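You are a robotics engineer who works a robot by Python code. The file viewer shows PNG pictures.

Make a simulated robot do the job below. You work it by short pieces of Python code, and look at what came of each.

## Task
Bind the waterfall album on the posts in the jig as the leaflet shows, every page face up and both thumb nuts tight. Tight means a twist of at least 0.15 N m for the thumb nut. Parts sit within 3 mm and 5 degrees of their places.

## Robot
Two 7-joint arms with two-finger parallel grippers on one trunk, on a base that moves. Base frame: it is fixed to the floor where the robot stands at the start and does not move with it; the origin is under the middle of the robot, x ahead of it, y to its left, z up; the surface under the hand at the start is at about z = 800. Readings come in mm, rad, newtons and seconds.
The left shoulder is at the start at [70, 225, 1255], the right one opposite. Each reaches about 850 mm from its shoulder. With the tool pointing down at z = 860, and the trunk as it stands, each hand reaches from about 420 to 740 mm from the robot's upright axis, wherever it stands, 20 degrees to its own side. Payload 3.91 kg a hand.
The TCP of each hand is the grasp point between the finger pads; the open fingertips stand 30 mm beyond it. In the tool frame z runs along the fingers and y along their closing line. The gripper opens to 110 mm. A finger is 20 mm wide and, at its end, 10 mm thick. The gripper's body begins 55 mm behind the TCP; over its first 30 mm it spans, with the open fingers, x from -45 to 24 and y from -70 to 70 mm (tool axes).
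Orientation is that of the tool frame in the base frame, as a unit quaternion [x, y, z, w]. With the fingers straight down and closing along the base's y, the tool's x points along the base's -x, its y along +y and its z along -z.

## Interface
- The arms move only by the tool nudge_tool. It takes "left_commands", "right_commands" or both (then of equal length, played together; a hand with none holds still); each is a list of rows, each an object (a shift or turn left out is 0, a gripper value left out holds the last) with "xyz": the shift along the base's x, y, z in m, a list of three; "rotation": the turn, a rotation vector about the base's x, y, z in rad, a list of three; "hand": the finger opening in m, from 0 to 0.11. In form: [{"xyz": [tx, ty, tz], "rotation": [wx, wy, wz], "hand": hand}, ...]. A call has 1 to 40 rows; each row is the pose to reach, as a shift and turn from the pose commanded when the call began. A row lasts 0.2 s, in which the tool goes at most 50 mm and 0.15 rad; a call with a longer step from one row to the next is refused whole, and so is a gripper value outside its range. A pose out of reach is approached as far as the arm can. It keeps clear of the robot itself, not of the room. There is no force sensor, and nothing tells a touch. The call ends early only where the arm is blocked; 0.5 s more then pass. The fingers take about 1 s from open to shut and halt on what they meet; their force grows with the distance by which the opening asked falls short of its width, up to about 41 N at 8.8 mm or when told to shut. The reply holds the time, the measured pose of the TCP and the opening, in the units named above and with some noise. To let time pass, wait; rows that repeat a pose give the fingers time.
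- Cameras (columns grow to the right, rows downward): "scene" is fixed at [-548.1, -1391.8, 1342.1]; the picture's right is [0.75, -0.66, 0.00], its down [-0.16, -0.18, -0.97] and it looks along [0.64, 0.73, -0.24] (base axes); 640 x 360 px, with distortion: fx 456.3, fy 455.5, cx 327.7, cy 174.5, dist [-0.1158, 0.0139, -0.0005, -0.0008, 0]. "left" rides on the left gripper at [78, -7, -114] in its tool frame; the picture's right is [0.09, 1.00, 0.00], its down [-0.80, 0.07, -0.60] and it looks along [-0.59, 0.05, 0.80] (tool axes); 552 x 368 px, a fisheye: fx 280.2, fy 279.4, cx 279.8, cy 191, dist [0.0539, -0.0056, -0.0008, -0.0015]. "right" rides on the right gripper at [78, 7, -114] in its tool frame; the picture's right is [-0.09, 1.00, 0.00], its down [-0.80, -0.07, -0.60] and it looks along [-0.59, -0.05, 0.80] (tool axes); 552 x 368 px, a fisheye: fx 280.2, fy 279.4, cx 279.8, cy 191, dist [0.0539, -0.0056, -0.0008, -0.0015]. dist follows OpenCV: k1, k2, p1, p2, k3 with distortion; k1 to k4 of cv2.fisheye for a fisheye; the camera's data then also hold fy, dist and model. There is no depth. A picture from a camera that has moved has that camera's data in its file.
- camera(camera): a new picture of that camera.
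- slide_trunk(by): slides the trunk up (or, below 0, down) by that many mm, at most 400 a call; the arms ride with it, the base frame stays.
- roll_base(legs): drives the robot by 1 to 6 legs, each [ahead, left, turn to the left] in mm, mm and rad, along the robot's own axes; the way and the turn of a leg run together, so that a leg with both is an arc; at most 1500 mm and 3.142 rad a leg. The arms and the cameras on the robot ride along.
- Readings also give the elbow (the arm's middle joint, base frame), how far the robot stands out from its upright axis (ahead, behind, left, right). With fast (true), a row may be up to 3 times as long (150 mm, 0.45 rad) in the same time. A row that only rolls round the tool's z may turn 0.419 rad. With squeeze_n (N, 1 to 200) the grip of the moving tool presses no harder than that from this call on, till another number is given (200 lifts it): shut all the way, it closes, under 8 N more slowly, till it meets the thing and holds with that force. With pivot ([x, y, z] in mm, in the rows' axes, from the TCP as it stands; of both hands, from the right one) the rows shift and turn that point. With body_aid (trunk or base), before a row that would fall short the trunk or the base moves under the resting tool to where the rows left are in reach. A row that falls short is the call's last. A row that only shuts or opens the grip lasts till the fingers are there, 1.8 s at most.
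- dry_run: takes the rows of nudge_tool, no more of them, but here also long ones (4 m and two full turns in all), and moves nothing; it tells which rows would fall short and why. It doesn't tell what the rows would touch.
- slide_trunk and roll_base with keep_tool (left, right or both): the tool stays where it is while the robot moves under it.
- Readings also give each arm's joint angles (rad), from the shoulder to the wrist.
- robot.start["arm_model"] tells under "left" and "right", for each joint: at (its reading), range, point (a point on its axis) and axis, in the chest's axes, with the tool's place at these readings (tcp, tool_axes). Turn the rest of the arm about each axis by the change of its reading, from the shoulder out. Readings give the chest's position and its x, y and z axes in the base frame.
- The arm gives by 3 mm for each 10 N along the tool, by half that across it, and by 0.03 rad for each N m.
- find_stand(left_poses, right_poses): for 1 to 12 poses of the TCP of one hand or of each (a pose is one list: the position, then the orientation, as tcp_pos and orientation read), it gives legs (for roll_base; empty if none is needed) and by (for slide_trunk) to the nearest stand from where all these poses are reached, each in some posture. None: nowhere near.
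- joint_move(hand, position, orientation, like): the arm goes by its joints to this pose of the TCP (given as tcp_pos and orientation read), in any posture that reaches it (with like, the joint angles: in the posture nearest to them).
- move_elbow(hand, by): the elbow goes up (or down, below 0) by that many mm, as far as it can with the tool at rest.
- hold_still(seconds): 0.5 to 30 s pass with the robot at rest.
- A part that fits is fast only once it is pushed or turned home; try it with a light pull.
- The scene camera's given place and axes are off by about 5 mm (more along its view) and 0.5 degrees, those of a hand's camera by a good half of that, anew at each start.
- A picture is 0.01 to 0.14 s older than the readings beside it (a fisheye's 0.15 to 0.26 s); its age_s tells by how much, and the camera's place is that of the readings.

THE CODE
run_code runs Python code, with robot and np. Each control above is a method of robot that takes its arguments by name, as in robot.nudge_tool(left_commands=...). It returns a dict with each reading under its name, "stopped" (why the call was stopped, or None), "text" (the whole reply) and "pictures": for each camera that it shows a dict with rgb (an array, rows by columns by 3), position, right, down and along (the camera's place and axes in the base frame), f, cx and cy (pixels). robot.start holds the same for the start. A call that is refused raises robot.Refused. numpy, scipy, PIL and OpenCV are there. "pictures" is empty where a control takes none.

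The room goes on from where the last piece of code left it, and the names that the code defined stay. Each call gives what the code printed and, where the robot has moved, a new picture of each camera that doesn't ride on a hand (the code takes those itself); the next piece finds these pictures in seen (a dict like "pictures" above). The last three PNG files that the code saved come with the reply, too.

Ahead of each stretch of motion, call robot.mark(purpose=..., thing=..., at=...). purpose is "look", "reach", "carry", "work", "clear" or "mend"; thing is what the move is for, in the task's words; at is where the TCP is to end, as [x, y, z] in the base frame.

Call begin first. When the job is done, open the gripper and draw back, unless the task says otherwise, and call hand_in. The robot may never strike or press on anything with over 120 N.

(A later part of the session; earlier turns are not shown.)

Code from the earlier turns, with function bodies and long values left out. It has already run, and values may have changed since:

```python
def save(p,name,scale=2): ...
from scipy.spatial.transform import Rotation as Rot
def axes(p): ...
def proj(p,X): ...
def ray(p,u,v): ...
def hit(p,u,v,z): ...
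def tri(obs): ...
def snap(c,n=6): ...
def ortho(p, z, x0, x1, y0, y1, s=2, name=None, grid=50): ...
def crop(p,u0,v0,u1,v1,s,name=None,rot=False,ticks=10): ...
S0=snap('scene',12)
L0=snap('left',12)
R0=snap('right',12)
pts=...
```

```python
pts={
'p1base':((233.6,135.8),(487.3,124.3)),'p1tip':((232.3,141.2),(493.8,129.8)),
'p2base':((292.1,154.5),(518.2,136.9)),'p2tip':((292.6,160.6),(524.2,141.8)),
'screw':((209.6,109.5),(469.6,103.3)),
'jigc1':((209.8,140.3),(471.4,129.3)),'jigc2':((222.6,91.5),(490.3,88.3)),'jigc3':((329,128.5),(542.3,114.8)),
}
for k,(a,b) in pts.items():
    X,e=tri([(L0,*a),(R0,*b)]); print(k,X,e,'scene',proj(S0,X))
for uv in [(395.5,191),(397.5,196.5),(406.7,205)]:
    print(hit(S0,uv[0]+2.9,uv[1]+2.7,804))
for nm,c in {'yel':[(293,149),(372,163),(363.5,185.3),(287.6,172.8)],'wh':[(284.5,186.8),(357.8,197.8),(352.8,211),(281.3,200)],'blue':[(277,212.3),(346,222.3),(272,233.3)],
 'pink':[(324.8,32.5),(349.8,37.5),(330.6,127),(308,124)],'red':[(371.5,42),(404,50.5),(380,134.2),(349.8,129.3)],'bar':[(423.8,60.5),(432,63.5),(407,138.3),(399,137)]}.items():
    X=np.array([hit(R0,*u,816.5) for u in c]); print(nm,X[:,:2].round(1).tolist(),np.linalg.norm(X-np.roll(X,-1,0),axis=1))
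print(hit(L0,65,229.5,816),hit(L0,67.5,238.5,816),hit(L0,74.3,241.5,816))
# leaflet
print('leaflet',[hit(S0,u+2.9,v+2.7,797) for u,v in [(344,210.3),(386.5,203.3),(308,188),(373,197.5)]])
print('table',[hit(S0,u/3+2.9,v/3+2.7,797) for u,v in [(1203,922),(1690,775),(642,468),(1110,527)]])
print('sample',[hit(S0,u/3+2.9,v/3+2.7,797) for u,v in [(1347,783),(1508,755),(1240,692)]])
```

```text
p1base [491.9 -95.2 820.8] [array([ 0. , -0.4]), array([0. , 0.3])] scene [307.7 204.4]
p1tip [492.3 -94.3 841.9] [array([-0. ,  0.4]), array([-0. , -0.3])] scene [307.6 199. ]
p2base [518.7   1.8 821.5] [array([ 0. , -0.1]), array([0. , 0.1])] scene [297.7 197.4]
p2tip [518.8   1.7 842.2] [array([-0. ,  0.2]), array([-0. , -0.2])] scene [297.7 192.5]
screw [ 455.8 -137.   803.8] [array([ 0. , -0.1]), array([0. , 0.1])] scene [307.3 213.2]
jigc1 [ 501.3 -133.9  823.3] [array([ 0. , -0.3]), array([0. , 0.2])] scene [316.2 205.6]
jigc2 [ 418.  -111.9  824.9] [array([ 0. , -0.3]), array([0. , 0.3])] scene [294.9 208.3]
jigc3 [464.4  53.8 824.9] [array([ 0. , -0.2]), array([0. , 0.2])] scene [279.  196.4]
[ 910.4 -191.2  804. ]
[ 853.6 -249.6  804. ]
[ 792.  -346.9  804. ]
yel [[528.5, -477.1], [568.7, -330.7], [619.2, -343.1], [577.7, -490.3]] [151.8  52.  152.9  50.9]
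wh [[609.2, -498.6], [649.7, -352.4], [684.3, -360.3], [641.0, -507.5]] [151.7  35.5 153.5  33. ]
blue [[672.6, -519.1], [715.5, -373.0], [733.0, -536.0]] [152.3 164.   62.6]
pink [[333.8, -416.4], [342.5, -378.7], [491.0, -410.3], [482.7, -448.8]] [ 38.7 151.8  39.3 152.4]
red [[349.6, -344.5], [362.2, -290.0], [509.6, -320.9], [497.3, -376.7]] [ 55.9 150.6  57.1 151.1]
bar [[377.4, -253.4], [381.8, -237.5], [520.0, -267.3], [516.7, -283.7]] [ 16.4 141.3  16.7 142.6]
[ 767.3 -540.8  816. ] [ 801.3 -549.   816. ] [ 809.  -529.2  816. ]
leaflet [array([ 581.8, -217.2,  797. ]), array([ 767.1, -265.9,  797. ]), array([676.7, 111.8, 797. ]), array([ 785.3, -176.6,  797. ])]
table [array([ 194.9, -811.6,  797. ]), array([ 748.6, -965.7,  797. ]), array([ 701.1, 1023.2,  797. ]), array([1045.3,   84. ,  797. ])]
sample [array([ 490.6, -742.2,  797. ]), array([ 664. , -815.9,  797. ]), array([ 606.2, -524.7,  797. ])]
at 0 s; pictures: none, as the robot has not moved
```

```python
from scipy.optimize import least_squares
cor=[([641,-480.4,815.5],(409.6,219.8)),([455.8,-137,803.8],(306,211)),([732.5,-508.9,815.5],None),
([528.5,-477.1,816.5],(387.8,227.3)),([568.7,-330.7,816.5],(365.3,213.8)),([619.2,-343.1,816.5],(376.5,211.5)),([577.7,-490.3,816.5],(400.3,224.5)),
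([349.6,-344.5,816.5],(321.5,230)),([362.2,-290,816.5],(313.3,224)),([509.6,-320.9,816.5],(351.5,216.5)),([497.3,-376.7,816.5],(360,221.8)),
([333.8,-416.4,816.5],(332.8,237.3)),([482.7,-448.8,816.5],(372.3,227.8)),([492.3,-94.3,842],(306.6,196.8)),([715.5,-373,816.5],(400,208)),([649.7,-352.4,816.5],(385,210.8))]
cor=[c for c in cor if c[1]]
def adj(p,x):
    q=dict(p); R=axes(p)@Rot.from_rotvec(x[:3]).as_matrix().T
    q['right'],q['down'],q['along']=R; q['position']=np.array(p['position'])+x[3:6]; return q
def res(x): 
    q=adj(S0,x); return np.r_[np.concatenate([proj(q,a)-b for a,b in cor]),x[:3]/0.009*.5,x[3:]/5*.5]
sx=least_squares(res,np.zeros(6)).x; print(sx*[1000,1000,1000,1,1,1],res(sx))
SC=adj(S0,sx)
ang=np.radians(-15.4); U=np.array([np.cos(ang),np.sin(ang),0]); V=np.array([-np.sin(ang),np.cos(ang),0]); Z=np.array([0,0,1.])
def uv(X): return np.array([X@U,X@V,X[2]])
def hitpl(p,u,v,n,d):
    r=ray(p,u,v); o=np.array(p['position']); return o+r*(d-o@n)/(r@n)
br=hit(SC,344,210.3,800); print('leaf br',br,uv(br))
bl=hit(SC,308,188,800); print('leaf bl',bl,uv(bl))
print('leaf tr',uv(hitpl(SC,379.5,138,V,br@V)),'tl',uv(hitpl(SC,330,124.5,V,bl@V)))
print('foot',uv(hit(SC,386.5,203.3,800)))
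for q in [(395.5,191),(397.5,196.5),(406.7,205)]: X=hit(SC,*q,804); print('nut',X,uv(X))
print('table',[uv(hit(SC,u/3,v/3,800)) for u,v in [(1203,922),(1690,775),(642,468),(1110,527)]])
sm=[uv(hit(SC,u/3,v/3,800)) for u,v in [(1347,783),(1508,755),(1240,692)]];print('sample',sm)
print('pillar top',uv(hitpl(SC,426,173,U,sm[2][0]+15)))
# card rack
a=hit(SC,277.5,194.5,800); print('rack corner',uv(a), uv(hit(SC,309,192,800)))
print('card tops',[uv(hitpl(SC,*q,V,a@V+15)) for q in [(304.5,166),(285,167)]])
crop(S0,205,125,325,215,11,'a.png')
crop(S0,90,190,280,360,6,'b.png')
```

```text
[-2.9  4.6 -4.6 -7.8 -6.5  4.1] [ 1.   0.1  0.1  0.1  0.6 -0.1 -0.5  0.   0.4  0.1  0.8  0.2 -0.6 -0.5 -0.2  0.3 -0.5  0.3 -0.  -0.2 -0.7 -0.4  0.3  0.4 -0.3  0.1  0.3 -0.1 -0.6 -0.4 -0.2
  0.3 -0.3 -0.8 -0.6  0.4]
leaf br [ 575.2 -216.4  800. ] [612.  -55.9 800. ]
leaf bl [671.6 116.  800. ] [616.7 290.2 800. ]
leaf tr [ 762.   -55.9 1064.8] tl [ 725.7  290.2 1076.3]
foot [803.6 -54.6 800. ]
nut [ 911.9 -184.2  804. ] [928.1  64.6 804. ]
nut [ 854.6 -243.3  804. ] [888.6  -7.6 804. ]
nut [ 792.3 -342.   804. ] [ 854.7 -119.3  804. ]
table [array([ 396. , -736.4,  800. ]), array([ 970.2, -739.7,  800. ]), array([ 398.7, 1189.8,  800. ]), array([979.6, 359.6, 800. ])]
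sample [array([ 662.8, -590.9,  800. ]), array([ 849.3, -616.7,  800. ]), array([ 716.8, -348.9,  800. ])]
pillar top [ 731.8 -379.9 1003. ]
rack corner [460.1 254.3 800. ] [594.8 229.9 800. ]
card tops [array([592.4, 269.3, 906.9]), array([502.7, 269.3, 911.8])]
at 0 s; pictures: a.png, b.png
```

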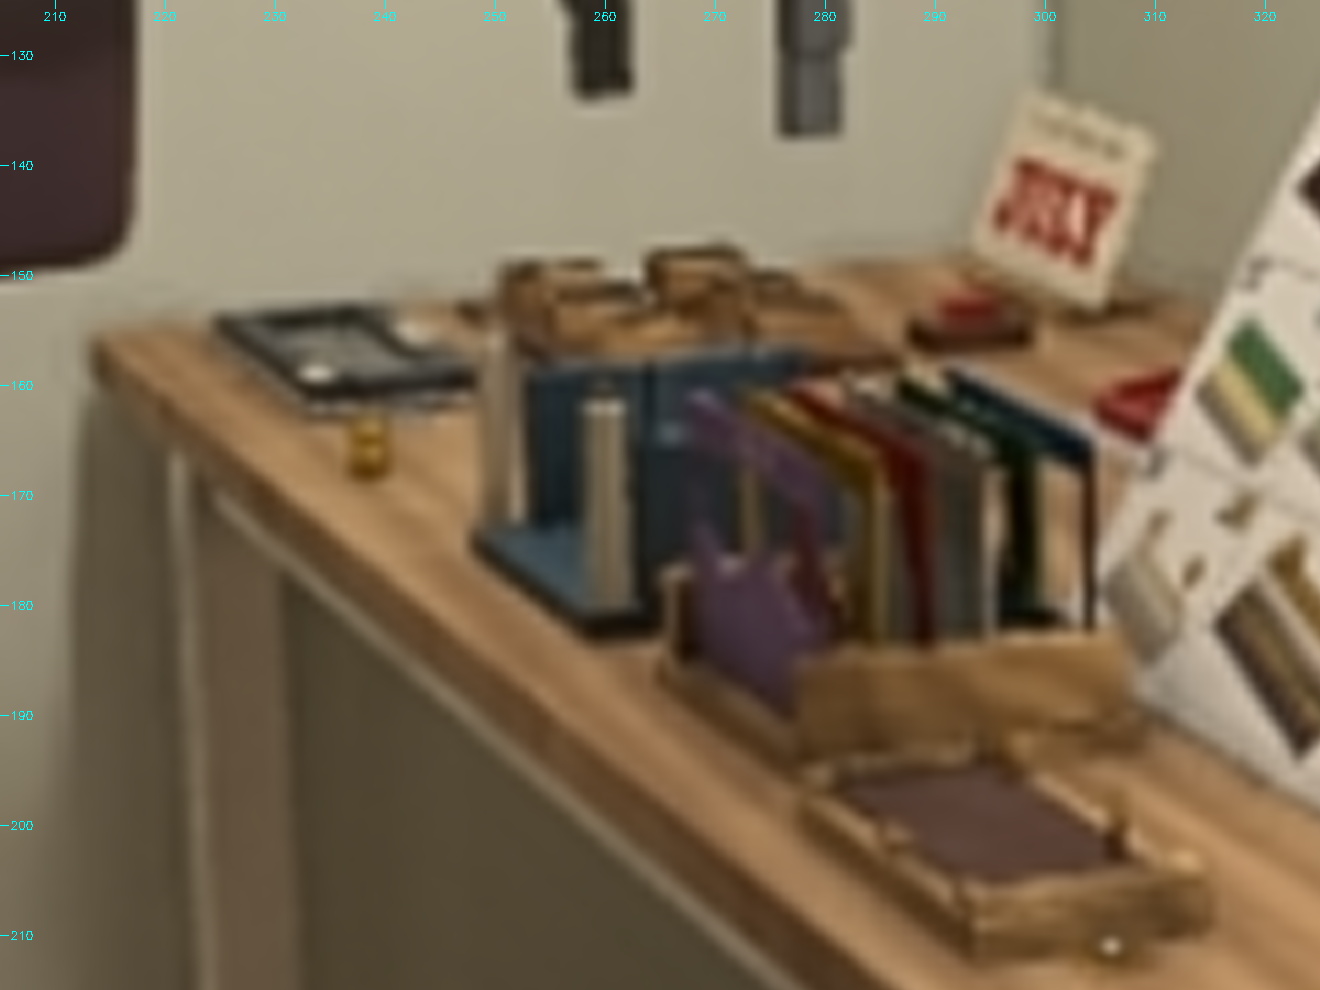

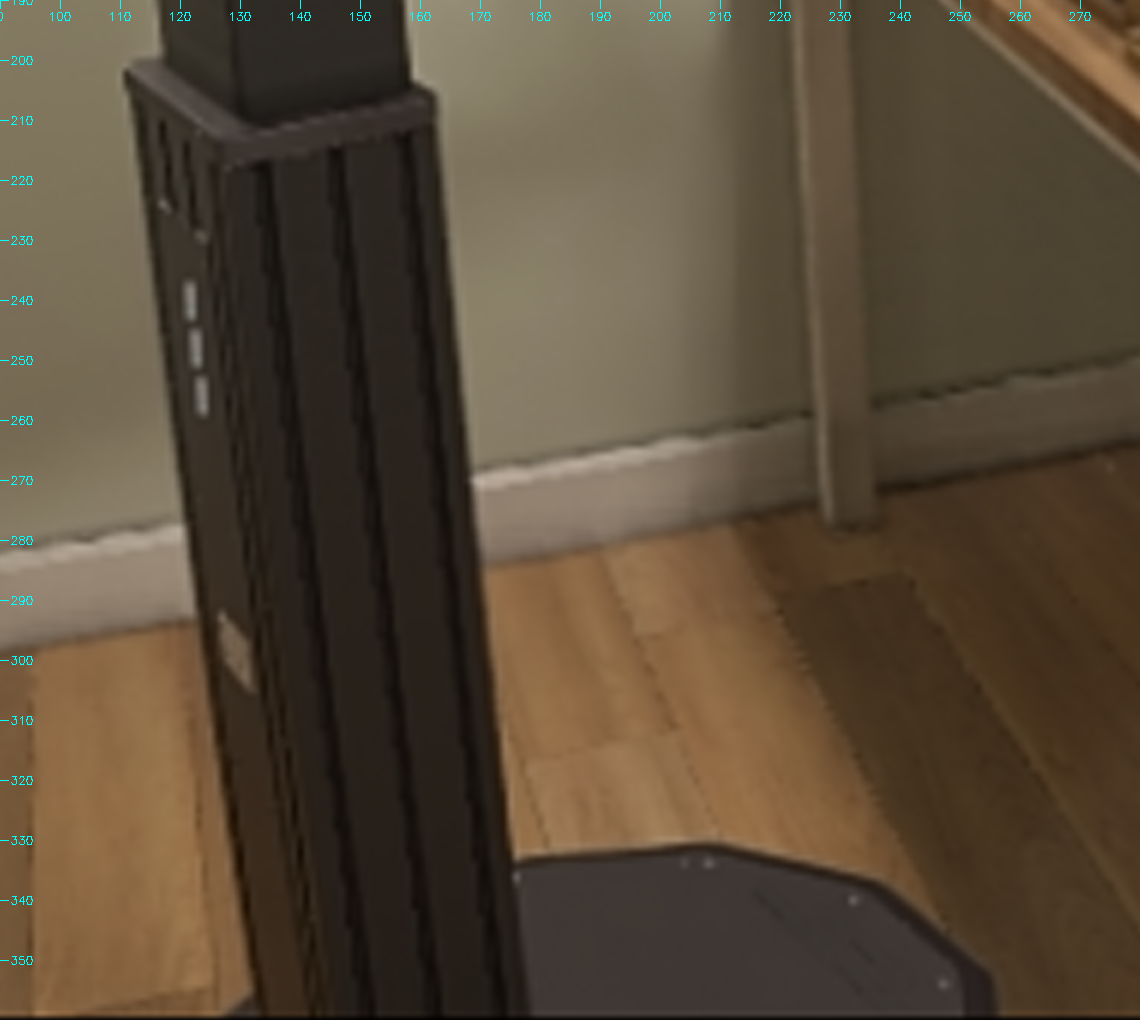

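```python
AM=robot.start['arm_model']
def fk(side,q):
    m=AM[side]; R=np.eye(3); t=np.zeros(3); pts=[]; ax=[]
    for i in range(7):
        p=np.array(m['point'][i]); a=np.array(m['axis'][i]); a/=np.linalg.norm(a)
        pts.append(R@p+t); ax.append(R@a)
        Ri=Rot.from_rotvec(a*(q[i]-m['at'][i])).as_matrix()
        t=t+R@(p-Ri@p); R=R@Ri
    return R@np.array(m['tcp'])+t, R@np.array(m['tool_axes']).T, np.array(pts), np.array(ax)
R_DOWN=np.diag([-1.,1,-1])
def Ry(yaw_deg): return Rot.from_euler('z',yaw_deg,degrees=True).as_matrix()@R_DOWN
def quat(R): return Rot.from_matrix(R).as_quat().tolist()
def W(u,v,z): return u*U+v*V+z*Z
def ik(side,p,R,q0,reg=0.02):
    rg=np.array(AM[side]['range'])
    def f(q):
        a,b,_,_=fk(side,q); return np.r_[(a-p)/100,Rot.from_matrix(b@R.T).as_rotvec()*2,reg*(q-q0)[:6]*0.1]
    s=least_squares(f,np.clip(q0,rg[:,0]+1e-3,rg[:,1]-1e-3),bounds=(rg[:,0],rg[:,1]))
    return s.x,np.linalg.norm(s.fun[:3])*100,np.linalg.norm(s.fun[3:6])/2
T={'green':(W(897,-243,843),-105.4),'blue':(W(819,-243,843),-105.4),'jig':(W(478,89,853),-105.4),'pink':(W(507,-289,843),-12),'bar':(W(502,-131,843),-12),'nut1':(W(928,65,835),-15.4),'nut2':(W(889,-8,835),-15.4),'post':(W(499,139,865),-15.4)}
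for keys in [['green','jig','pink'],['green','jig','pink','bar','nut1','nut2','post'],['nut1','nut2','post']]:
    print(keys,robot.find_stand(right_poses=[T[k][0].tolist()+quat(Ry(T[k][1])) for k in keys]))
def tochest(X,R,ub,vb,hd,zc):
    Rb=Rot.from_euler('z',hd,degrees=True).as_matrix(); o=W(ub,vb,zc)+Rb@np.array([5.4,0,0])
    return Rb.T@(X-o),Rb.T@R
np.set_printoptions(precision=2)
for st in [(230,60,-15.4,1257),(270,60,-15.4,1257),(250,100,-15.4,1200),(270,20,0,1257)]:
    print(st)
    for k,(X,y) in T.items():
        p,R=tochest(X,Ry(y),*st)
        best=None
        for j7 in (-2,0,2):
            q0=np.array([0.5,1.2,-0.3,1.5,-1.0,0.5,j7]); q,e,er=ik('right',p,R,q0)
            if best is None or e+er*100<best[1]+best[2]*100-0.1: best=(q,e,er)
        print('  ',k,best[0],round(best[1],1),round(best[2],3),'elbow',fk('right',best[0])[2][3])
```

```text
['green', 'jig', 'pink'] {'stopped': None, 'text': 'legs: [[300.0, -75.0, 0.0]]\nby: 0.0', 'legs': [[300.0, -75.0, 0.0]], 'by': 0.0, 'pictures': {}}
['green', 'jig', 'pink', 'bar', 'nut1', 'nut2', 'post'] {'stopped': None, 'text': 'legs: [[450.0, 75.0, 0.0]]\nby: 100.0', 'legs': [[450.0, 75.0, 0.0]], 'by': 100.0, 'pictures': {}}
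['nut1', 'nut2', 'post'] {'stopped': None, 'text': 'legs: [[300.0, 75.0, 0.0], [0.0, 0.0, 0.262]]\nby: 0.0', 'legs': [[300.0, 75.0, 0.0], [0.0, 0.0, 0.262]], 'by': 0.0, 'pictures': {}}
(230, 60, -15.4, 1257)
   green [ 1.07  0.22 -0.11  0.26 -0.74 -1.27  2.15] 0.0 0.0 elbow [ 333.52 -286.29 -120.21]
   blue [ 1.13  0.56 -1.18  0.8  -1.41 -0.36 -3.  ] 0.0 0.0 elbow [ 308.36 -365.89 -103.9 ]
   jig [ 1.2   0.11 -1.79  1.94 -1.47 -0.43 -1.29] 0.0 0.0 elbow [ 344.78 -236.69 -110.47]
   pink [ 0.09  1.54 -0.7   2.18 -1.07 -0.35  2.04] 0.0 0.0 elbow [  83.19 -521.87  -18.09]
   bar [ 0.72  1.01 -1.29  2.24 -1.47 -0.61  2.65] 0.0 0.0 elbow [ 186.39 -466.37 -126.81]
   nut1 [ 1.13 -0.32 -0.14  0.12  0.   -1.17  0.35] 25.8 0.11 elbow [ 331.61 -125.94 -101.55]
   nut2 [ 1.05 -0.15 -0.23  0.28 -0.5  -1.31  0.73] 0.0 0.0 elbow [ 332.68 -172.43 -128.42]
   post [ 1.25 -0.04 -1.75  1.77 -1.47 -0.35 -2.9 ] 0.0 0.0 elbow [ 348.64 -191.94  -96.68]
(270, 60, -15.4, 1257)
   green [ 1.34  0.34 -1.72  0.45 -1.27  0.11 -3.  ] 0.0 0.0 elbow [ 346.64 -304.48  -68.46]
   blue [ 1.    0.69 -1.06  1.08 -1.47 -0.43 -2.88] 0.0 0.0 elbow [ 275.99 -399.89 -120.41]
   jig [ 1.2   0.05 -1.85  2.02 -1.47 -0.45 -1.15] 0.0 0.0 elbow [ 344.88 -217.8  -111.07]
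   pink [ 0.06  1.69 -0.82  2.28 -0.88 -0.36  2.04] 0.0 0.0 elbow [  78.2  -521.89   23.16]
   bar [ 0.61  1.05 -1.27  2.34 -1.47 -0.7   2.69] 0.0 0.0 elbow [ 167.   -472.93 -130.87]
   nut1 [ 1.12 -0.34 -0.16  0.12  0.   -1.25  0.37] 5.5 0.024 elbow [ 328.56 -120.56 -104.18]
   nut2 [ 1.12 -0.07 -0.68  0.29 -1.21 -0.95  1.53] 0.0 0.0 elbow [ 341.88 -187.98 -113.3 ]
   post [ 1.25 -0.09 -1.8   1.85 -1.47 -0.36 -2.76] 0.0 0.0 elbow [ 346.56 -177.09  -96.93]
(250, 100, -15.4, 1200)
   green [ 1.49  0.29 -2.21  0.37 -1.22  0.58 -2.93] 0.0 0.0 elbow [ 356.47 -291.83  -32.47]
   blue [ 1.28  0.76 -1.37  1.04 -1.47 -0.18 -2.88] 0.0 0.0 elbow [ 289.18 -414.08  -60.35]
   jig [ 1.41  0.19 -1.79  2.23 -1.47 -0.28 -1.1 ] 0.0 0.0 elbow [ 359.74 -259.3   -50.76]
   pink [ 0.25  1.88 -0.85  2.3  -0.93 -0.13  2.03] 0.0 0.0 elbow [  59.6  -512.43   79.56]
   bar [ 0.91  1.25 -1.34  2.46 -1.47 -0.43  2.67] 0.0 0.0 elbow [ 157.59 -501.31  -63.47]
   nut1 [ 1.18 -0.25 -0.14  0.2  -0.23 -1.39  0.51] 0.0 0.0 elbow [ 341.49 -145.77  -91.69]
   nut2 [ 1.28 -0.03 -0.77  0.21 -1.37 -0.83  1.6 ] 0.0 0.0 elbow [ 356.83 -199.74  -71.42]
   post [ 1.45  0.05 -1.74  2.06 -1.47 -0.19 -2.7 ] 0.0 0.0 elbow [ 363.92 -217.68  -38.34]
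(270, 20, 0, 1257)
   green [ 0.95  0.84 -0.94  0.95 -1.44 -0.4  -2.91] 0.0 0.0 elbow [ 245.89 -434.55 -112.89]
   blue [ 0.68  1.04 -0.81  1.42 -1.46 -0.39 -2.68] 0.0 0.0 elbow [ 180.12 -474.35 -116.67]
   jig [ 1.2   0.13 -1.83  2.05 -1.47 -0.47 -0.93] 0.0 0.0 elbow [ 344.09 -241.99 -111.39]
   pink [ 0.04  1.94 -1.21  2.42 -0.41 -0.42  2.09] 0.0 0.0 elbow [  69.24 -509.1    91.11]
   bar [ 0.17  1.14 -0.94  2.44 -1.45 -0.84  2.85] 0.0 0.0 elbow [ 101.57 -487.85 -135.52]
   nut1 [ 1.08  0.01 -0.39  0.29 -1.01 -1.15  1.43] 0.0 0.0 elbow [ 340.09 -216.37 -122.26]
   nut2 [ 0.78  0.12 -0.1   0.78 -1.47 -1.42  1.72] 0.0 0.0 elbow [ 290.41 -256.48 -196.12]
   post [ 1.25  0.03 -1.78  1.89 -1.47 -0.37 -2.57] 0.0 0.0 elbow [ 349.9  -210.93  -97.08]
at 0 s; pictures: scene
```

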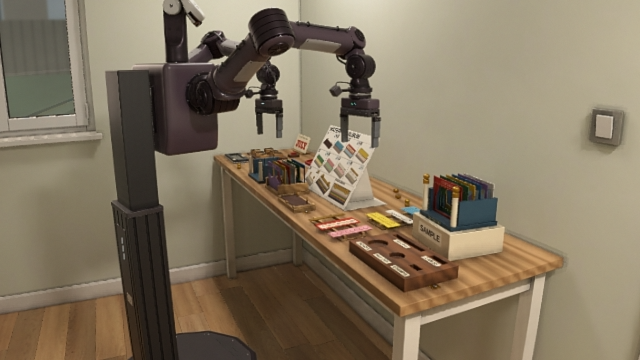

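```python
print('chest',[hitpl(SC,*q,np.array([0,1.,0]),-150) for q in [(217,148),(166,154),(166,66),(216,66)]])
print('column',[hitpl(SC,*q,np.array([0,1.,0]),-70) for q in [(162,207),(127,214)]])
st0=robot.start
def rows_from(p0,R0_,poses):
    return [{'xyz':((p-p0)/1000).tolist(),'rotation':Rot.from_matrix(R@R0_.T).as_rotvec().tolist()} for p,R in poses]
p0=np.array(st0['right_tcp_pos']); Rr0=Rot.from_quat(st0['right_orientation']).as_matrix()
def emu(X,yaw,ub,vb,hd,dz):
    Rb=Rot.from_euler('z',hd,degrees=True).as_matrix()
    return Rb.T@(X-W(ub,vb,0))+np.array([-2,-1.5,-dz]),Ry(yaw-hd)
seqs={'a':[(819,-243,920,74.6),(819,-243,843,74.6),(819,-243,900,74.6),(560,-100,920,74.6),(478,89,900,74.6),(478,89,853,74.6),(478,89,920,74.6),(503,-207,900,168),(503,-207,843,168),(478,89,920,74.6)],
'b':[(897,-243,920,74.6),(897,-243,843,74.6),(560,-100,920,74.6),(478,89,900,74.6),(507,-289,900,168),(507,-289,843,168),(478,89,920,74.6),(502,-131,900,168),(502,-131,843,168),(495,89,920,74.6)]}
for st in [(240,20,-15.4,0),(240,20,-15.4,-40),(230,30,0,0),(210,40,0,0),(220,0,0,0)]:
    for k,s in seqs.items():
        rows=rows_from(p0,Rr0,[emu(W(u,v,z),y,*st) for u,v,z,y in s])
        try: print(st,k,robot.dry_run(right_commands=rows)['text'])
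        except robot.Refused as e: print(st,k,'refused',e)
```

```text
chest [array([  98.73, -150.  , 1090.13]), array([ -64.42, -150.  , 1093.76]), array([ -45.08, -150.  , 1340.01]), array([ 109.74, -150.  , 1336.88])]
column [array([-60.88, -70.  , 914.37]), array([-169.47,  -70.  ,  915.53])]
(240, 20, -15.4, 0) a right hand would fall short: row 1, 2, 3, 4, 5, 6, 7, 8, 10 (row 1: joint 1, 2 at its end (1 is at the shoulder); short by 38.0 mm and 0.157 rad; the last pose is in reach with the trunk moved by -100.0 mm; with body_aid the robot looks for a place from which the rows are in reach)
(240, 20, -15.4, 0) b right hand would fall short: row 1, 2, 3, 4, 5, 6, 7, 8, 9, 10 (row 1: joint 1, 2 at its end (1 is at the shoulder); short by 107.0 mm and 0.384 rad; the last pose is in reach with the trunk moved by 50.0 mm; with body_aid the robot looks for a place from which the rows are in reach)
(240, 20, -15.4, -40) a right hand would fall short: row 1, 2, 3, 4, 5, 6, 7, 8, 10 (row 1: joint 1, 2 at its end (1 is at the shoulder); short by 18.0 mm and 0.07 rad; the last pose is in reach with the trunk moved by -150.0 mm; with body_aid the robot looks for a place from which the rows are in reach)
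(240, 20, -15.4, -40) b right hand would fall short: row 1, 2, 3, 4, 5, 6, 7, 8, 9, 10 (row 1: joint 1, 2 at its end (1 is at the shoulder); short by 93.0 mm and 0.349 rad; the last pose is in reach with the trunk moved by 100.0 mm; with body_aid the robot looks for a place from which the rows are in reach)
(230, 30, 0, 0) a right hand would fall short: row 5, 6, 7, 8, 9, 10 (row 5: joint 1, 2 at its end (1 is at the shoulder); short by 138.0 mm and 0.0 rad; the last pose is in reach with the trunk moved by 50.0 mm; with body_aid the robot looks for a place from which the rows are in reach)
(230, 30, 0, 0) b right hand would fall short: row 2, 3, 4, 5, 6, 7, 8, 9, 10 (row 2: joint 1, 2 at its end (1 is at the shoulder); short by 71.0 mm and 0.0 rad; the last pose is in reach with the trunk moved by 100.0 mm; with body_aid the robot looks for a place from which the rows are in reach)
(210, 40, 0, 0) a right hand would fall short: row 2, 5, 6, 7, 8, 9, 10 (row 2: joint 1, 2 at its end (1 is at the shoulder); short by 11.0 mm and 0.0 rad; the last pose is in reach with the trunk moved by 50.0 mm; with body_aid the robot looks for a place from which the rows are in reach)
(210, 40, 0, 0) b right hand would fall short: row 1, 2, 3, 4, 5, 6, 7, 8, 10 (row 1: joint 1, 2 at its end (1 is at the shoulder); short by 13.0 mm and 0.052 rad; the last pose is in reach with the trunk moved by 100.0 mm; with body_aid the robot looks for a place from which the rows are in reach)
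(220, 0, 0, 0) a right hand would fall short: row 2, 5, 6, 7, 8, 9, 10 (row 2: joint 1, 2 at its end (1 is at the shoulder); short by 11.0 mm and 0.0 rad; the last pose is in reach with the trunk moved by 100.0 mm; with body_aid the robot looks for a place from which the rows are in reach)
(220, 0, 0, 0) b right hand would fall short: row 1, 2, 3, 4, 5, 6, 7, 8, 10 (row 1: joint 1, 2 at its end (1 is at the shoulder); short by 13.0 mm and 0.052 rad; the last pose is in reach with the trunk moved by 100.0 mm; with body_aid the robot looks for a place from which the rows are in reach)
at 0 s; pictures: scene
```

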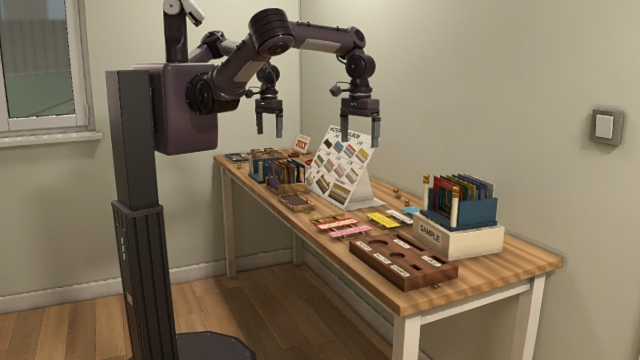

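```python
def dr(poses):
    rows=rows_from(p0,Rr0,[(np.array(p[:3],float),Ry(p[3])) for p in poses])
    try: return robot.dry_run(right_commands=rows)['text']
    except robot.Refused as e: return 'refused '+str(e)
print(1,dr([(373,-400,900,0)]+[(x,-263,860,0) for x in range(400,740,30)]))
print(2,dr([(373,-400,900,40)]+[(x,-263,860,90) for x in range(400,740,30)]))
print(3,dr([(373,-400,900,40)]+[(x,-263,860,90) for x in range(400,150,-30)]))
print(4,dr([(373,-400,900,40)]+[(260,y,880,90) for y in range(-300,200,40)]))
print(5,dr([(373,-400,900,40)]+[(330,y,880,90) for y in range(-300,200,40)]))
print(6,dr([(373,-400,900,40)]+[(400,y,880,90) for y in range(-300,200,40)]))
```

```text
1 right hand would fall short: row 5, 6, 7, 8, 9, 10, 11, 12, 13 (row 5: joint 1, 2 at its end (1 is at the shoulder); short by 27.0 mm and 0.0 rad; the last pose is in reach with the trunk moved by -150.0 mm; with body_aid the robot looks for a place from which the rows are in reach)
2 right hand would fall short: row 5, 6, 7, 8, 9, 10, 11, 12, 13 (row 5: joint 1, 2 at its end (1 is at the shoulder); short by 24.0 mm and 0.0 rad; the last pose is in reach with the trunk moved by -150.0 mm; with body_aid the robot looks for a place from which the rows are in reach)
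3 right hand would fall short: row 9, 10 (row 9: joint 4 at its end (1 is at the shoulder); short by 15.0 mm and 0.0 rad; the last pose is in reach with the trunk moved by 50.0 mm; with body_aid the robot looks for a place from which the rows are in reach)
4 right hand would fall short: row 6, 7, 8, 9, 10, 11, 12, 13, 14 (row 6: joint 1, 2 at its end (1 is at the shoulder); short by 38.0 mm and 0.0 rad; no clear posture reaches the last pose from here; it does with the base -71.0 mm ahead and 71.0 to the left; it does with the tool turned by [0.192, -0.192, 0.0] rad about the base axes; with body_aid the robot looks for a place from which the rows are in reach)
5 right hand would fall short: row 6, 7, 8, 9, 10, 11, 12, 13, 14 (row 6: joint 1, 2 at its end (1 is at the shoulder); short by 31.0 mm and 0.0 rad; no clear posture reaches the last pose from here; it does with the base 0.0 mm ahead and 100.0 to the left; it does with the tool turned by [0.367, -0.367, 0.0] rad about the base axes; with body_aid the robot looks for a place from which the rows are in reach)
6 right hand would fall short: row 5, 6, 7, 8, 9, 10, 11, 12, 13, 14 (row 5: joint 1, 2 at its end (1 is at the shoulder); short by 11.0 mm and 0.0 rad; no clear posture reaches the last pose from here; it does with the base 71.0 mm ahead and 71.0 to the left; it does with the tool turned by [0.0, -0.524, 0.0] rad about the base axes; with body_aid the robot looks for a place from which the rows are in reach)
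at 0 s; pictures: scene
```

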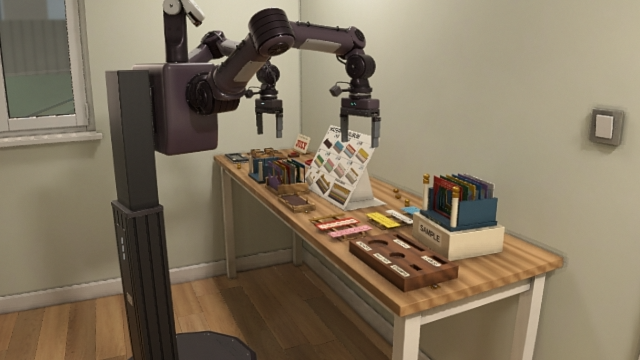

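```python
CAM={'left':dict(t=np.array([78,-7,-114.])),'right':dict(t=np.array([78,7,-114.]))}
for s,p in (('left',L0),('right',R0)):
    Rt=Rot.from_quat(st0[s+'_orientation']).as_matrix(); CAM[s]['R']=axes(p)@Rt; print(s,CAM[s]['R'],Rt.T@(p['position']-np.array(st0[s+'_tcp_pos'])))
def vcam(side,p,R):
    q={k:v for k,v in (L0 if side=='left' else R0).items() if k!='rgb'}
    q['position']=p+R@CAM[side]['t']; q['right'],q['down'],q['along']=CAM[side]['R']@R.T; return q
CH=np.array([205,-50,1307.])  # planned chest
def handpts(p,R):
    P=[[x,y,z] for x in(-10,10) for y in(-65,65) for z in (30,-20)]+[[x,y,z] for x in(-45,24) for y in(-70,70) for z in(-55,-110)]+[[110,0,-125],[90,0,-100],[100,0,-160]]
    return p+np.array(P,float)@R.T
def boxd(X,lo,hi):
    d=np.maximum(np.maximum(lo-X,X-hi),0); ins=np.minimum(np.min(np.minimum(X-lo,hi-X),-1),1e9)
    return np.where(d.max(-1)>0,np.linalg.norm(d,axis=-1),-ins)
UVZ=np.array([U,V,Z])
OBS=[((396,-740,760),(980,1190,800)),((440,215,800),(610,700,920))]
Tj=W(499,89,835); posts=[W(499,39,835),W(499,139,835)]
rg=np.array(AM['left']['range'])
def cost(q,verbose=False):
    p,R,pts,ax=fk('left',q); p=p+CH; pts=pts+CH
    c=vcam('left',p,R); r=[]
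    px=proj(c,np.array([W(499,10,835),W(499,170,835),W(440,89,820),W(499,89,880)]))
    r+=list(np.maximum(0,px[:,1]-215)/5)+list(np.maximum(0,25-px[:,1])/5)+list(np.maximum(0,np.abs(px[:,0]-276)-255)/5)
    # keep own open fingers out of the way: jig above the finger tips in the picture or between them
    r+=list(np.minimum(np.maximum(0,px[:,1]-122),np.maximum(0,np.abs(px[:,0]-280)-85))/8)
    d=c['position']-Tj; D=np.linalg.norm(d); el=np.degrees(np.arcsin(d[2]/D)); az=np.degrees(np.arctan2(d@V,-d@U))
    r+=[(D-220)/40,(el-20)/8,(az-20)/15]
    H=handpts(p,R); A=np.array([pts[3]+(pts[4]-pts[3])*t for t in (0,.33,.66,1)]+[pts[5],pts[6]])
    for P_ in posts:
        h=np.linalg.norm((H-P_)[:,:2],axis=1); r+=list(np.maximum(0,np.where(H[:,2]>880,165,130)-h)/4)
        r+=list(np.maximum(0,230-np.linalg.norm((A-P_)[:,:2],axis=1))/4)
    for lo,hi in OBS:
        r+=list(np.maximum(0,45-boxd(H@UVZ.T,np.array(lo),np.array(hi)))/4)+list(np.maximum(0,100-boxd(A@UVZ.T,np.array(lo),np.array(hi)))/4)
    for lo,hi in [((-65,-152,-165),(110,152,85)),((-175,-80,-1200),(-60,80,85))]:
        r+=list(np.maximum(0,45-boxd(H-CH,np.array(lo),np.array(hi)))/4)+list(np.maximum(0,100-boxd(A-CH,np.array(lo),np.array(hi)))/4)
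    r+=list(np.maximum(0,0.15-(q-rg[:,0]))*20)+list(np.maximum(0,0.15-(rg[:,1]-q))*20)
    if verbose: print(' q',q,'tcp',uv(p),'cam',uv(c['position']),'D,el,az',round(D),round(el),round(az),'px',px.round().tolist(),'toolz',UVZ@R[:,2],'toolx',UVZ@R[:,0],'elbow',uv(pts[3]))
    return np.array(r)
rng=np.random.default_rng(0); sol=[]
for i in range(30):
    q0=rng.uniform(rg[:,0]+.2,rg[:,1]-.2); q0[0]=rng.uniform(-.8,.8); q0[1]=rng.uniform(0,1.2); q0[3]=rng.uniform(1,2.3);q0[2]=rng.uniform(-1.5,1.5)
    s=least_squares(cost,q0,bounds=(rg[:,0],rg[:,1]),max_nfev=60); sol.append((s.cost,s.x))
sol.sort(key=lambda a:a[0])
for c,q in sol[:8]: print(round(c,2)); cost(q,True)
```

```text
left [[ 0.09  1.   -0.  ]
 [-0.8   0.07 -0.6 ]
 [-0.59  0.05  0.8 ]] [  77.5    -5.47 -113.21]
right [[-0.09  1.    0.  ]
 [-0.8  -0.07 -0.6 ]
 [-0.59 -0.05  0.8 ]] [  77.94    8.17 -114.03]
1.01
 q [-0.1   0.83 -1.76  1.72  0.9   0.69 -2.32] tcp [313.52  62.07 876.2 ] cam [255.78 173.22 934.87] D,el,az 276 21 19 px [[184.0, 86.0], [21.0, 57.0], [122.0, 121.0], [130.0, 24.0]] toolz [ 0.74 -0.67  0.06] toolx [0.28 0.38 0.88] elbow [ 134.19  437.15 1091.39]
3.45
 q [-0.99  0.09  0.3   1.82 -1.32  0.47 -2.85] tcp [322.16 156.95 889.85] cam [280.95 277.56 943.56] D,el,az 308 21 41 px [[251.0, 88.0], [146.0, 24.0], [212.0, 112.0], [242.0, 34.0]] toolz [ 0.75 -0.66 -0.07] toolx [0.53 0.53 0.66] elbow [ -25.1   210.65 1127.53]
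3.5
 q [-0.75  0.75 -0.61  1.6   0.14  0.99  2.5 ] tcp [341.73 187.97 826.58] cam [217.98 210.42 884.14] D,el,az 310 9 23 px [[319.0, 42.0], [222.0, 136.0], [311.0, 87.0], [247.0, 52.0]] toolz [ 0.83 -0.55  0.03] toolx [-0.4  -0.57  0.71] elbow [  25.18  394.58 1128.41]
3.79
 q [-0.39  0.7  -1.48  1.48  1.32  1.24 -1.43] tcp [272.28 103.17 922.62] cam [219.81 229.65 903.14] D,el,az 320 12 27 px [[117.0, 122.0], [21.0, 24.0], [71.0, 123.0], [109.0, 52.0]] toolz [ 0.71 -0.54  0.45] toolx [0.31 0.82 0.48] elbow [  79.52  390.38 1081.78]
5.03
 q [-1.01  0.85 -0.89  2.08  0.88  0.56 -0.03] tcp [318.89 170.96 923.01] cam [194.7  197.11 868.01] D,el,az 325 6 20 px [[160.0, 57.0], [296.0, 31.0], [196.0, 25.0], [228.0, 83.0]] toolz [ 0.97 -0.13 -0.19] toolx [-0.15  0.23 -0.96] elbow [  -7.54  405.   1183.7 ]
5.15
 q [-0.65  0.31 -0.34  1.2  -1.16  1.49  1.26] tcp [320.57 148.55 863.1 ] cam [182.88 135.91 866.31] D,el,az 321 6 8 px [[401.0, 123.0], [288.0, 201.0], [367.0, 174.0], [324.0, 127.0]] toolz [ 0.86 -0.25  0.45] toolx [-0.5  -0.59  0.64] elbow [  38.32  281.27 1065.88]
5.19
 q [-0.7   0.84 -1.2   1.96  0.85  0.58  0.65] tcp [319.88 103.29 907.21] cam [191.11 101.4  856.76] D,el,az 309 4 2 px [[285.0, 30.0], [404.0, 120.0], [356.0, 53.0], [319.0, 105.0]] toolz [ 0.94 -0.33 -0.12] toolx [-0.26 -0.44 -0.86] elbow [  30.93  411.04 1137.35]
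5.64
 q [2.41 1.98 2.01 2.16 0.43 0.68 0.22] tcp [270.45  85.19 959.67] cam [168.81 149.24 891.15] D,el,az 340 9 10 px [[403.0, 25.0], [531.0, 94.0], [466.0, 25.0], [446.0, 90.0]] toolz [ 0.7  -0.71 -0.04] toolx [-0.22 -0.16 -0.96] elbow [  61.51  478.86 1198.84]
at 0 s; pictures: none, as the robot has not moved
```

```python
def Rfrom(zdir,xhint):
    z=np.array(zdir,float); z/=np.linalg.norm(z); x=np.array(xhint,float); x-=z*(x@z); x/=np.linalg.norm(x); return np.array([x,np.cross(z,x),z]).T
az=np.radians(-22); pit=np.radians(24)
zl=np.cos(pit)*(np.cos(az)*U+np.sin(az)*V)-np.sin(pit)*Z
RL=Rfrom(zl,-Z); pL=W(335,150,925)
c=vcam('left',pL,RL); print('cam',uv(c['position']),proj(c,np.array([W(499,39,835),W(499,139,835),W(435,89,800),W(745,-56,1070),W(745,290,1070),W(615,-56,800),W(615,290,800)])).round())
for q0 in ([-0.8,0.85,-0.89,2.0,0.88,0.56,0],[-0.3,1.2,-1.0,2.2,0.9,0.8,0],[-0.9,0.4,-0.4,2.0,0.4,0.2,0]):
    q,e,er=ik('left',pL-CH,RL,np.array(q0)); print(q,e,er,'elbow',fk('left',q)[2][3],'wrist',fk('left',q)[2][4:])
qL=ik('left',pL-CH,RL,np.array([-0.8,0.85,-0.89,2.0,0.88,0.56,0]))[0]
CH0=np.array([3.4,-2.5,1307])
qa=np.array(st0['left_joint angles'])
for t in np.linspace(0,1,11):
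    p,R,pts,_=fk('left',qa+(qL-qa)*t); H=handpts(p+CH0,R)
    print(round(t,1),p+CH0,'table d',boxd(H@UVZ.T,np.array(OBS[0][0]),np.array(OBS[0][1])).min().round(),'cards',boxd(H@UVZ.T,np.array(OBS[1][0]),np.array(OBS[1][1])).min().round(),'umax',(H@U).max().round(), 'chest',boxd(H-CH0,np.array([-65,-152,-165]),np.array([110,152,85])).min().round())
pR=W(815,-243,1000)-CH; RR=Ry(74.6)
for q0 in ([1.3,0.7,-1.2,1.1,-1.3,-0.2,0.2],[1.0,0.4,-0.6,1.1,-1.0,-1,0.2],[1.6,0.8,-1.6,1.1,-1.3,0.2,0.2]):
    q,e,er=ik('right',pR,RR,np.array(q0)); print(q,e,er,'elbow',fk('right',q)[2][3])
qR=ik('right',pR,RR,np.array([1.3,0.7,-1.2,1.1,-1.3,-0.2,0.2]))[0]
qa=np.array(st0['right_joint angles'])
for t in np.linspace(0,1,11):
    p,R,pts,_=fk('right',qa+(qR-qa)*t); print(round(t,1),uv(p+CH0),R[:,2])
```

```text
cam [206.4  194.41 900.11] [[244.  72.]
 [330.  73.]
 [265.  20.]
 [250. 206.]
 [413. 235.]
 [227.  67.]
 [452.  78.]]
[-0.89  1.09 -0.96  2.29  0.71  0.19  0.09] 8.139821471617615e-05 8.222449327330321e-07 elbow [ -45.24  486.28 -105.94] wrist [[ -29.66  247.36 -261.69]
 [  19.97  211.2  -304.78]
 [  59.84  180.61 -327.14]]
[-0.63  1.15 -1.26  2.28  0.85  0.16  0.13] 6.410731079002283e-05 8.936570343028379e-07 elbow [ -12.3   492.99 -118.09] wrist [[ -30.89  247.94 -263.66]
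 [  19.97  211.2  -304.77]
 [  59.84  180.61 -327.14]]
[-1.15  0.96 -0.64  2.3   0.5   0.23  0.03] 0.0002344065932190267 4.996695612022503e-07 elbow [-92.57 467.18 -89.29] wrist [[ -27.83  247.08 -259.44]
 [  19.97  211.2  -304.78]
 [  59.84  180.61 -327.14]]
0.0 [ 370.21  -31.87 1168.61] table d 339.0 cards 247.0 umax 427.0 chest 146.0
0.1 [ 321.85  -79.68 1120.74] table d 293.0 cards 263.0 umax 426.0 chest 141.0
0.2 [ 277.58 -119.33 1103.31] table d 291.0 cards 285.0 umax 413.0 chest 122.0
0.3 [ 251.1  -145.74 1104.27] table d 281.0 cards 276.0 umax 385.0 chest 75.0
0.4 [ 245.69 -155.32 1107.46] table d 251.0 cards 251.0 umax 372.0 chest 64.0
0.5 [ 254.7  -146.44 1099.46] table d 235.0 cards 242.0 umax 372.0 chest 82.0
0.6 [ 265.72 -119.54 1074.34] table d 218.0 cards 189.0 umax 354.0 chest 99.0
0.7 [ 266.32  -76.94 1034.78] table d 201.0 cards 168.0 umax 319.0 chest 110.0
0.8 [248.75 -22.47 989.74] table d 210.0 cards 226.0 umax 306.0 chest 121.0
0.9 [212.04  39.19 950.2 ] table d 210.0 cards 206.0 umax 254.0 chest 128.0
1.0 [161.21 103.15 925.  ] table d 245.0 cards 260.0 umax 182.0 chest 131.0
[ 1.49  1.02 -1.61  1.32 -1.47 -0.01  0.57] 0.00020197571951363955 1.3221101658966485e-06 elbow [ 240.02 -467.05  -12.02]
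[ 0.42  0.16  0.34  1.57 -0.   -2.01 -1.68] 2.7839051118945557 0.018510765149978497 elbow [ 205.44 -277.56 -259.62]
[ 1.57  1.02 -1.72  1.33 -1.43  0.04  0.59] 8.718664782031084e-05 5.192365572158546e-07 elbow [ 240.96 -466.7    -1.83]
0.0 [ 485.43 -369.38 1198.43] [ 0.01 -0.   -1.  ]
0.1 [ 485.17 -395.69 1173.58] [ 0.05  0.06 -1.  ]
0.2 [ 486.28 -408.96 1141.43] [ 0.07  0.12 -0.99]
0.3 [ 490.44 -408.92 1105.8 ] [ 0.08  0.18 -0.98]
0.4 [ 498.24 -396.87 1070.62] [ 0.08  0.23 -0.97]
0.5 [ 509.53 -375.39 1039.23] [ 0.07  0.26 -0.96]
0.6 [ 523.77 -347.94 1014.09] [ 0.04  0.27 -0.96]
0.7 [ 540.55 -318.38  996.71] [ 0.01  0.25 -0.97]
0.8 [ 559.86 -290.43  988.01] [-0.01  0.2  -0.98]
0.9 [ 582.15 -267.16  988.74] [-0.01  0.12 -0.99]
1.0 [ 608.02 -250.74 1000.  ] [-0.  0. -1.]
at 0 s; pictures: none, as the robot has not moved
```

```python
def show(r,keys=None):
    print(r['text'])
LAST={}
def upd(r):
    for k,v in r.items():
        if k not in('pictures','text'): LAST[k]=v
    return r
off=np.array([200-3.4+5,-50+2.5,0])
robot.mark(purpose='clear',thing='left hand, away from above the jig',at=(pL-off).tolist())
r=upd(robot.slide_trunk(by=50)); print(r['stopped'],r['chest position'])
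qL=ik('left',pL-CH,RL,np.array([-0.63,1.15,-1.26,2.28,0.85,0.16,0.13]))[0]
r=upd(robot.joint_move(hand='left',position=(pL-off).tolist(),orientation=quat(RL),like=qL.tolist())); show(r)
L1=snap('left',6); crop(L1,0,0,552,368,2.5,'a.png',rot=True)
```

```text
None [5.0, -3.9, 1304.1]
clock: 7.8
left_tcp_pos: [161.6, 103.5, 924.3]
left_orientation: [0.27, 0.794, -0.177, 0.516]
left_opening: 110.1
left_joint angles: [-0.637, 1.155, -1.257, 2.288, 0.853, 0.169, 0.133]
left_elbow: [-8.9, 493.9, 1188.6]
right_tcp_pos: [373.0, -487.2, 1191.8]
right_orientation: [0.001, 1.0, 0.001, -0.001]
right_opening: 110.3
right_joint angles: [0.059, 2.129, -0.04, 1.796, -1.461, 0.55, 1.799]
right_elbow: [79.6, -482.9, 1462.3]
trunk travel left (down, up): [-800.0, 140.0]
robot x, y, heading: [-2.0, -1.5, 0.001]
stands out: [419.0, 265.0, 560.0, 557.0]
chest position: [2.2, -1.0, 1302.9]
chest axes: [[1.0, 0.0, -0.0014], [0.0, 1.0, 0.0008], [0.0014, -0.0008, 1.0]]
at 8 s; pictures: scene, a.png
```

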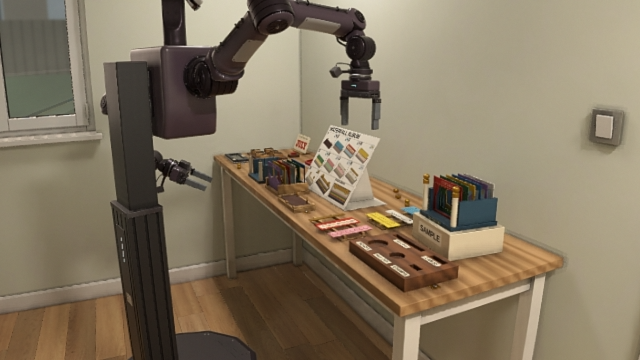

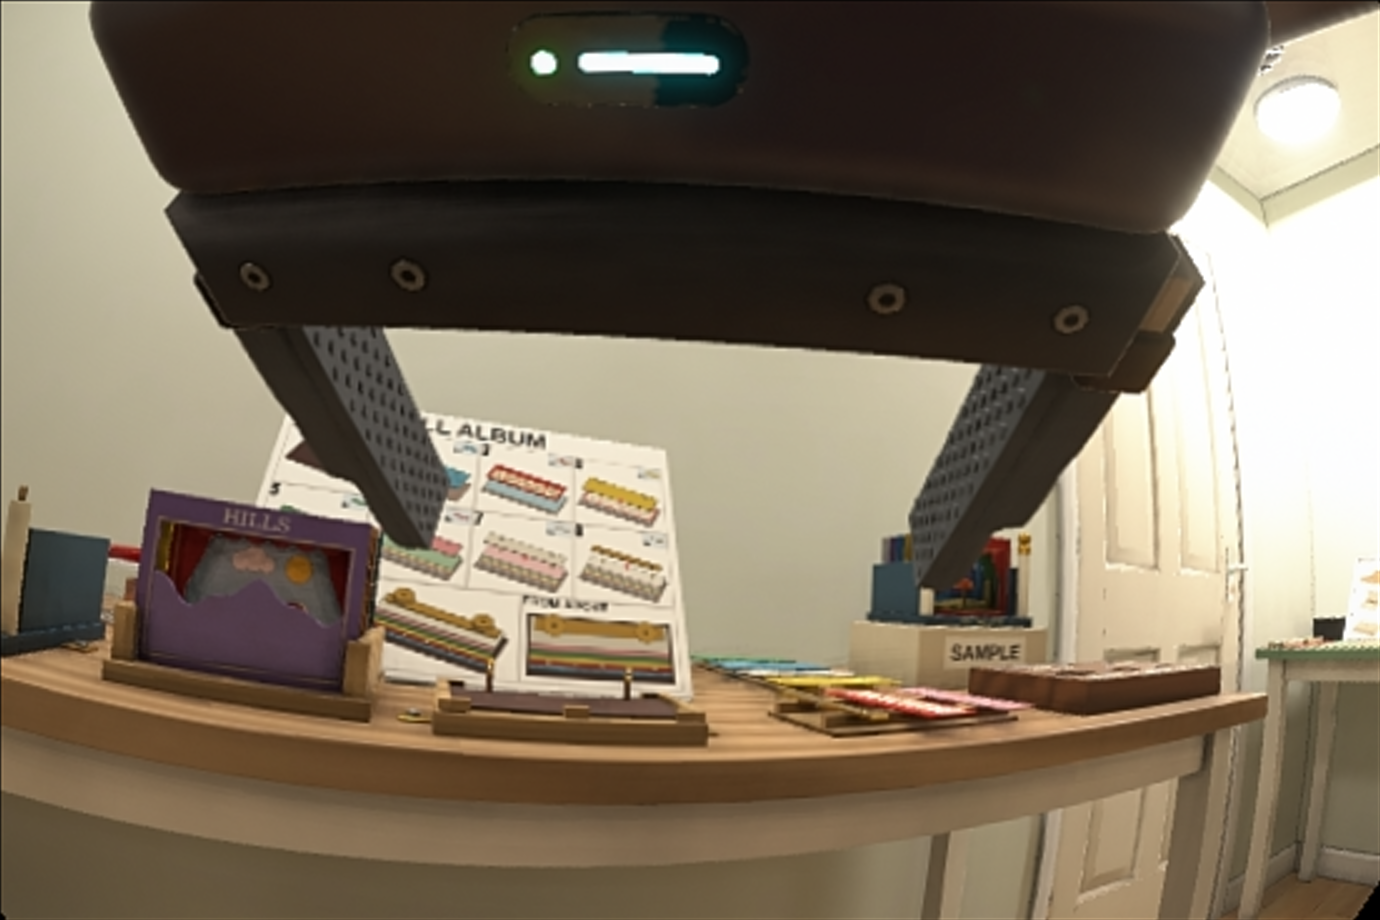

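```python
pRw=W(815,-243,1000)
robot.mark(purpose='reach',thing='blue page',at=(pRw-off).tolist())
r=upd(robot.joint_move(hand='right',position=(pRw-off).tolist(),orientation=quat(RR),like=qR.tolist())); show(r)
R1=snap('right',6); crop(R1,0,0,552,368,2.5,'a.png',rot=True)
p0=np.array(r['right_tcp_pos']); Rr0=Rot.from_quat(r['right_orientation']).as_matrix()
def drs(s,o):
    rows=rows_from(p0,Rr0,[(W(u,v,z)-o,Ry(y)) for u,v,z,y in s])
    try: return robot.dry_run(right_commands=rows)['text']
    except robot.Refused as e: return 'refused '+str(e)
for o in [off,off+[-20,0,0],off+[20,0,0]]:
    for k,s in seqs.items(): print(o,k,drs(s,o))
```

```text
clock: 11.8
left_tcp_pos: [160.9, 104.1, 925.6]
left_orientation: [0.27, 0.794, -0.177, 0.516]
left_opening: 110.1
left_joint angles: [-0.642, 1.161, -1.26, 2.295, 0.859, 0.173, 0.126]
left_elbow: [-8.3, 494.0, 1189.7]
right_tcp_pos: [520.9, -403.4, 1000.3]
right_orientation: [-0.604, 0.797, 0.001, -0.002]
right_opening: 110.3
right_joint angles: [1.539, 1.028, -1.642, 1.344, -1.471, 0.009, 0.59]
right_elbow: [241.2, -472.6, 1297.1]
trunk travel left (down, up): [-800.0, 140.0]
robot x, y, heading: [-2.0, -1.5, 0.001]
stands out: [590.0, 265.0, 561.0, 537.0]
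chest position: [3.7, -1.6, 1301.9]
chest axes: [[1.0, 0.0, -0.0021], [0.0, 1.0, 0.0006], [0.0021, -0.0006, 1.0]]
[201.6 -47.5   0. ] a every row is in reach
[201.6 -47.5   0. ] b every row is in reach
[181.6 -47.5   0. ] a every row is in reach
[181.6 -47.5   0. ] b every row is in reach
[221.6 -47.5   0. ] a every row is in reach
[221.6 -47.5   0. ] b every row is in reach
at 12 s; pictures: scene, a.png
```

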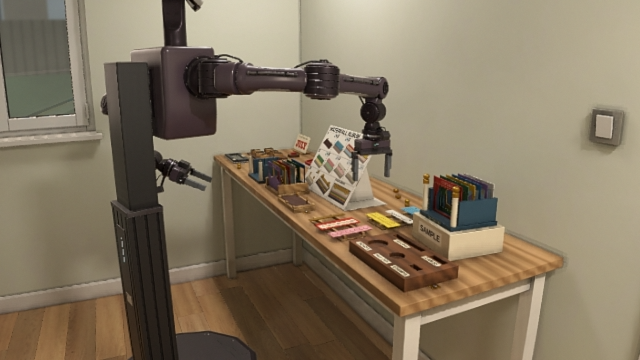

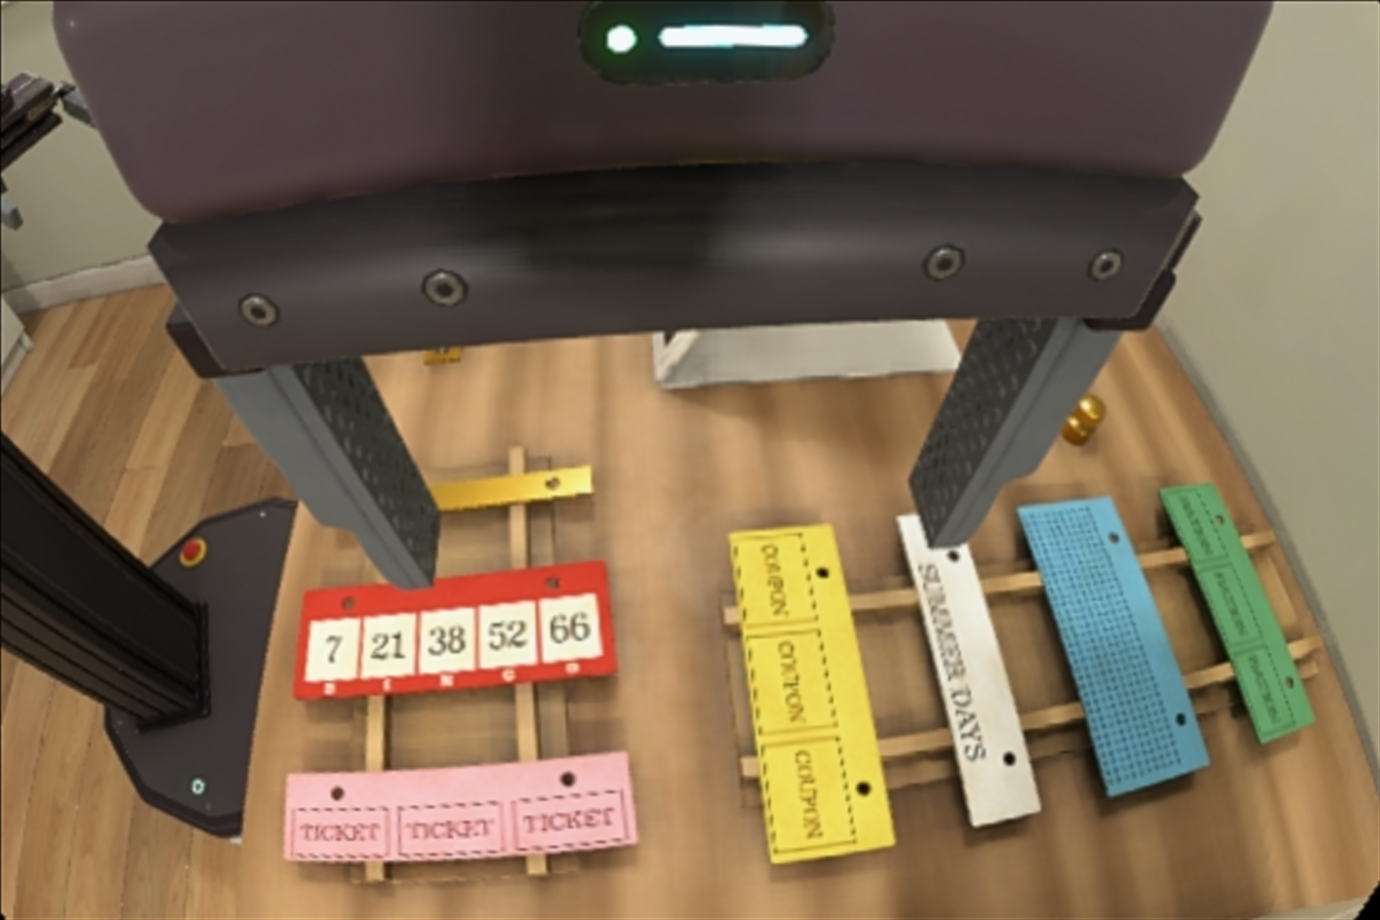

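```python
def pose(side='right',n=1):
    # measured pose from readings
    return np.array(LAST[side+'_tcp_pos']),Rot.from_quat(LAST[side+'_orientation']).as_matrix()
robot.mark(purpose='reach',thing='blue page',at=pRw.tolist())
r=upd(robot.roll_base(legs=[[200,-48,0]])); show(r)
R2=snap('right',8); crop(R2,0,0,552,368,2.5,'a.png',rot=True)
L2=snap('left',8); crop(L2,170,0,470,250,5,'b.png',rot=True)
rr=robot.camera(camera='right'); print(rr.keys())
for i in range(4):
    p=robot.camera(camera='right')['pictures']['right']; print(p['position'],p['right']*1000,p['along']*1000,p['age_s'])
```

```text
clock: 14.2
left_tcp_pos: [362.5, 52.9, 925.8]
left_orientation: [0.271, 0.794, -0.178, 0.515]
left_opening: 110.1
left_joint angles: [-0.642, 1.161, -1.26, 2.297, 0.859, 0.173, 0.126]
left_elbow: [195.4, 442.9, 1187.0]
right_tcp_pos: [719.3, -455.1, 1000.5]
right_orientation: [-0.603, 0.798, 0.001, -0.002]
right_opening: 110.3
right_joint angles: [1.538, 1.028, -1.642, 1.346, -1.471, 0.009, 0.59]
right_elbow: [440.1, -520.1, 1294.4]
trunk travel left (down, up): [-797.0, 143.0]
robot x, y, heading: [204.7, -48.0, -0.005]
stands out: [590.0, 265.0, 561.0, 537.0]
chest position: [203.9, -50.7, 1301.3]
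chest axes: [[1.0, -0.003, -0.0026], [0.003, 1.0, 0.0007], [0.0026, -0.0007, 1.0]]
dict_keys(['stopped', 'text', 'taken', 'pictures'])
[ 692.3 -526.8 1111.9] [-934.5  355.8    5.2] [ 208.   557.8 -803.5] 0.2
[ 692.3 -526.8 1111.9] [-934.5  355.8    5.2] [ 208.   557.8 -803.5] 0.2
[ 692.3 -526.8 1111.9] [-934.5  355.8    5.2] [ 208.   557.8 -803.5] 0.2
[ 692.3 -526.8 1111.9] [-934.5  355.8    5.2] [ 208.   557.8 -803.5] 0.2
at 14 s; pictures: scene, a.png, b.png
```

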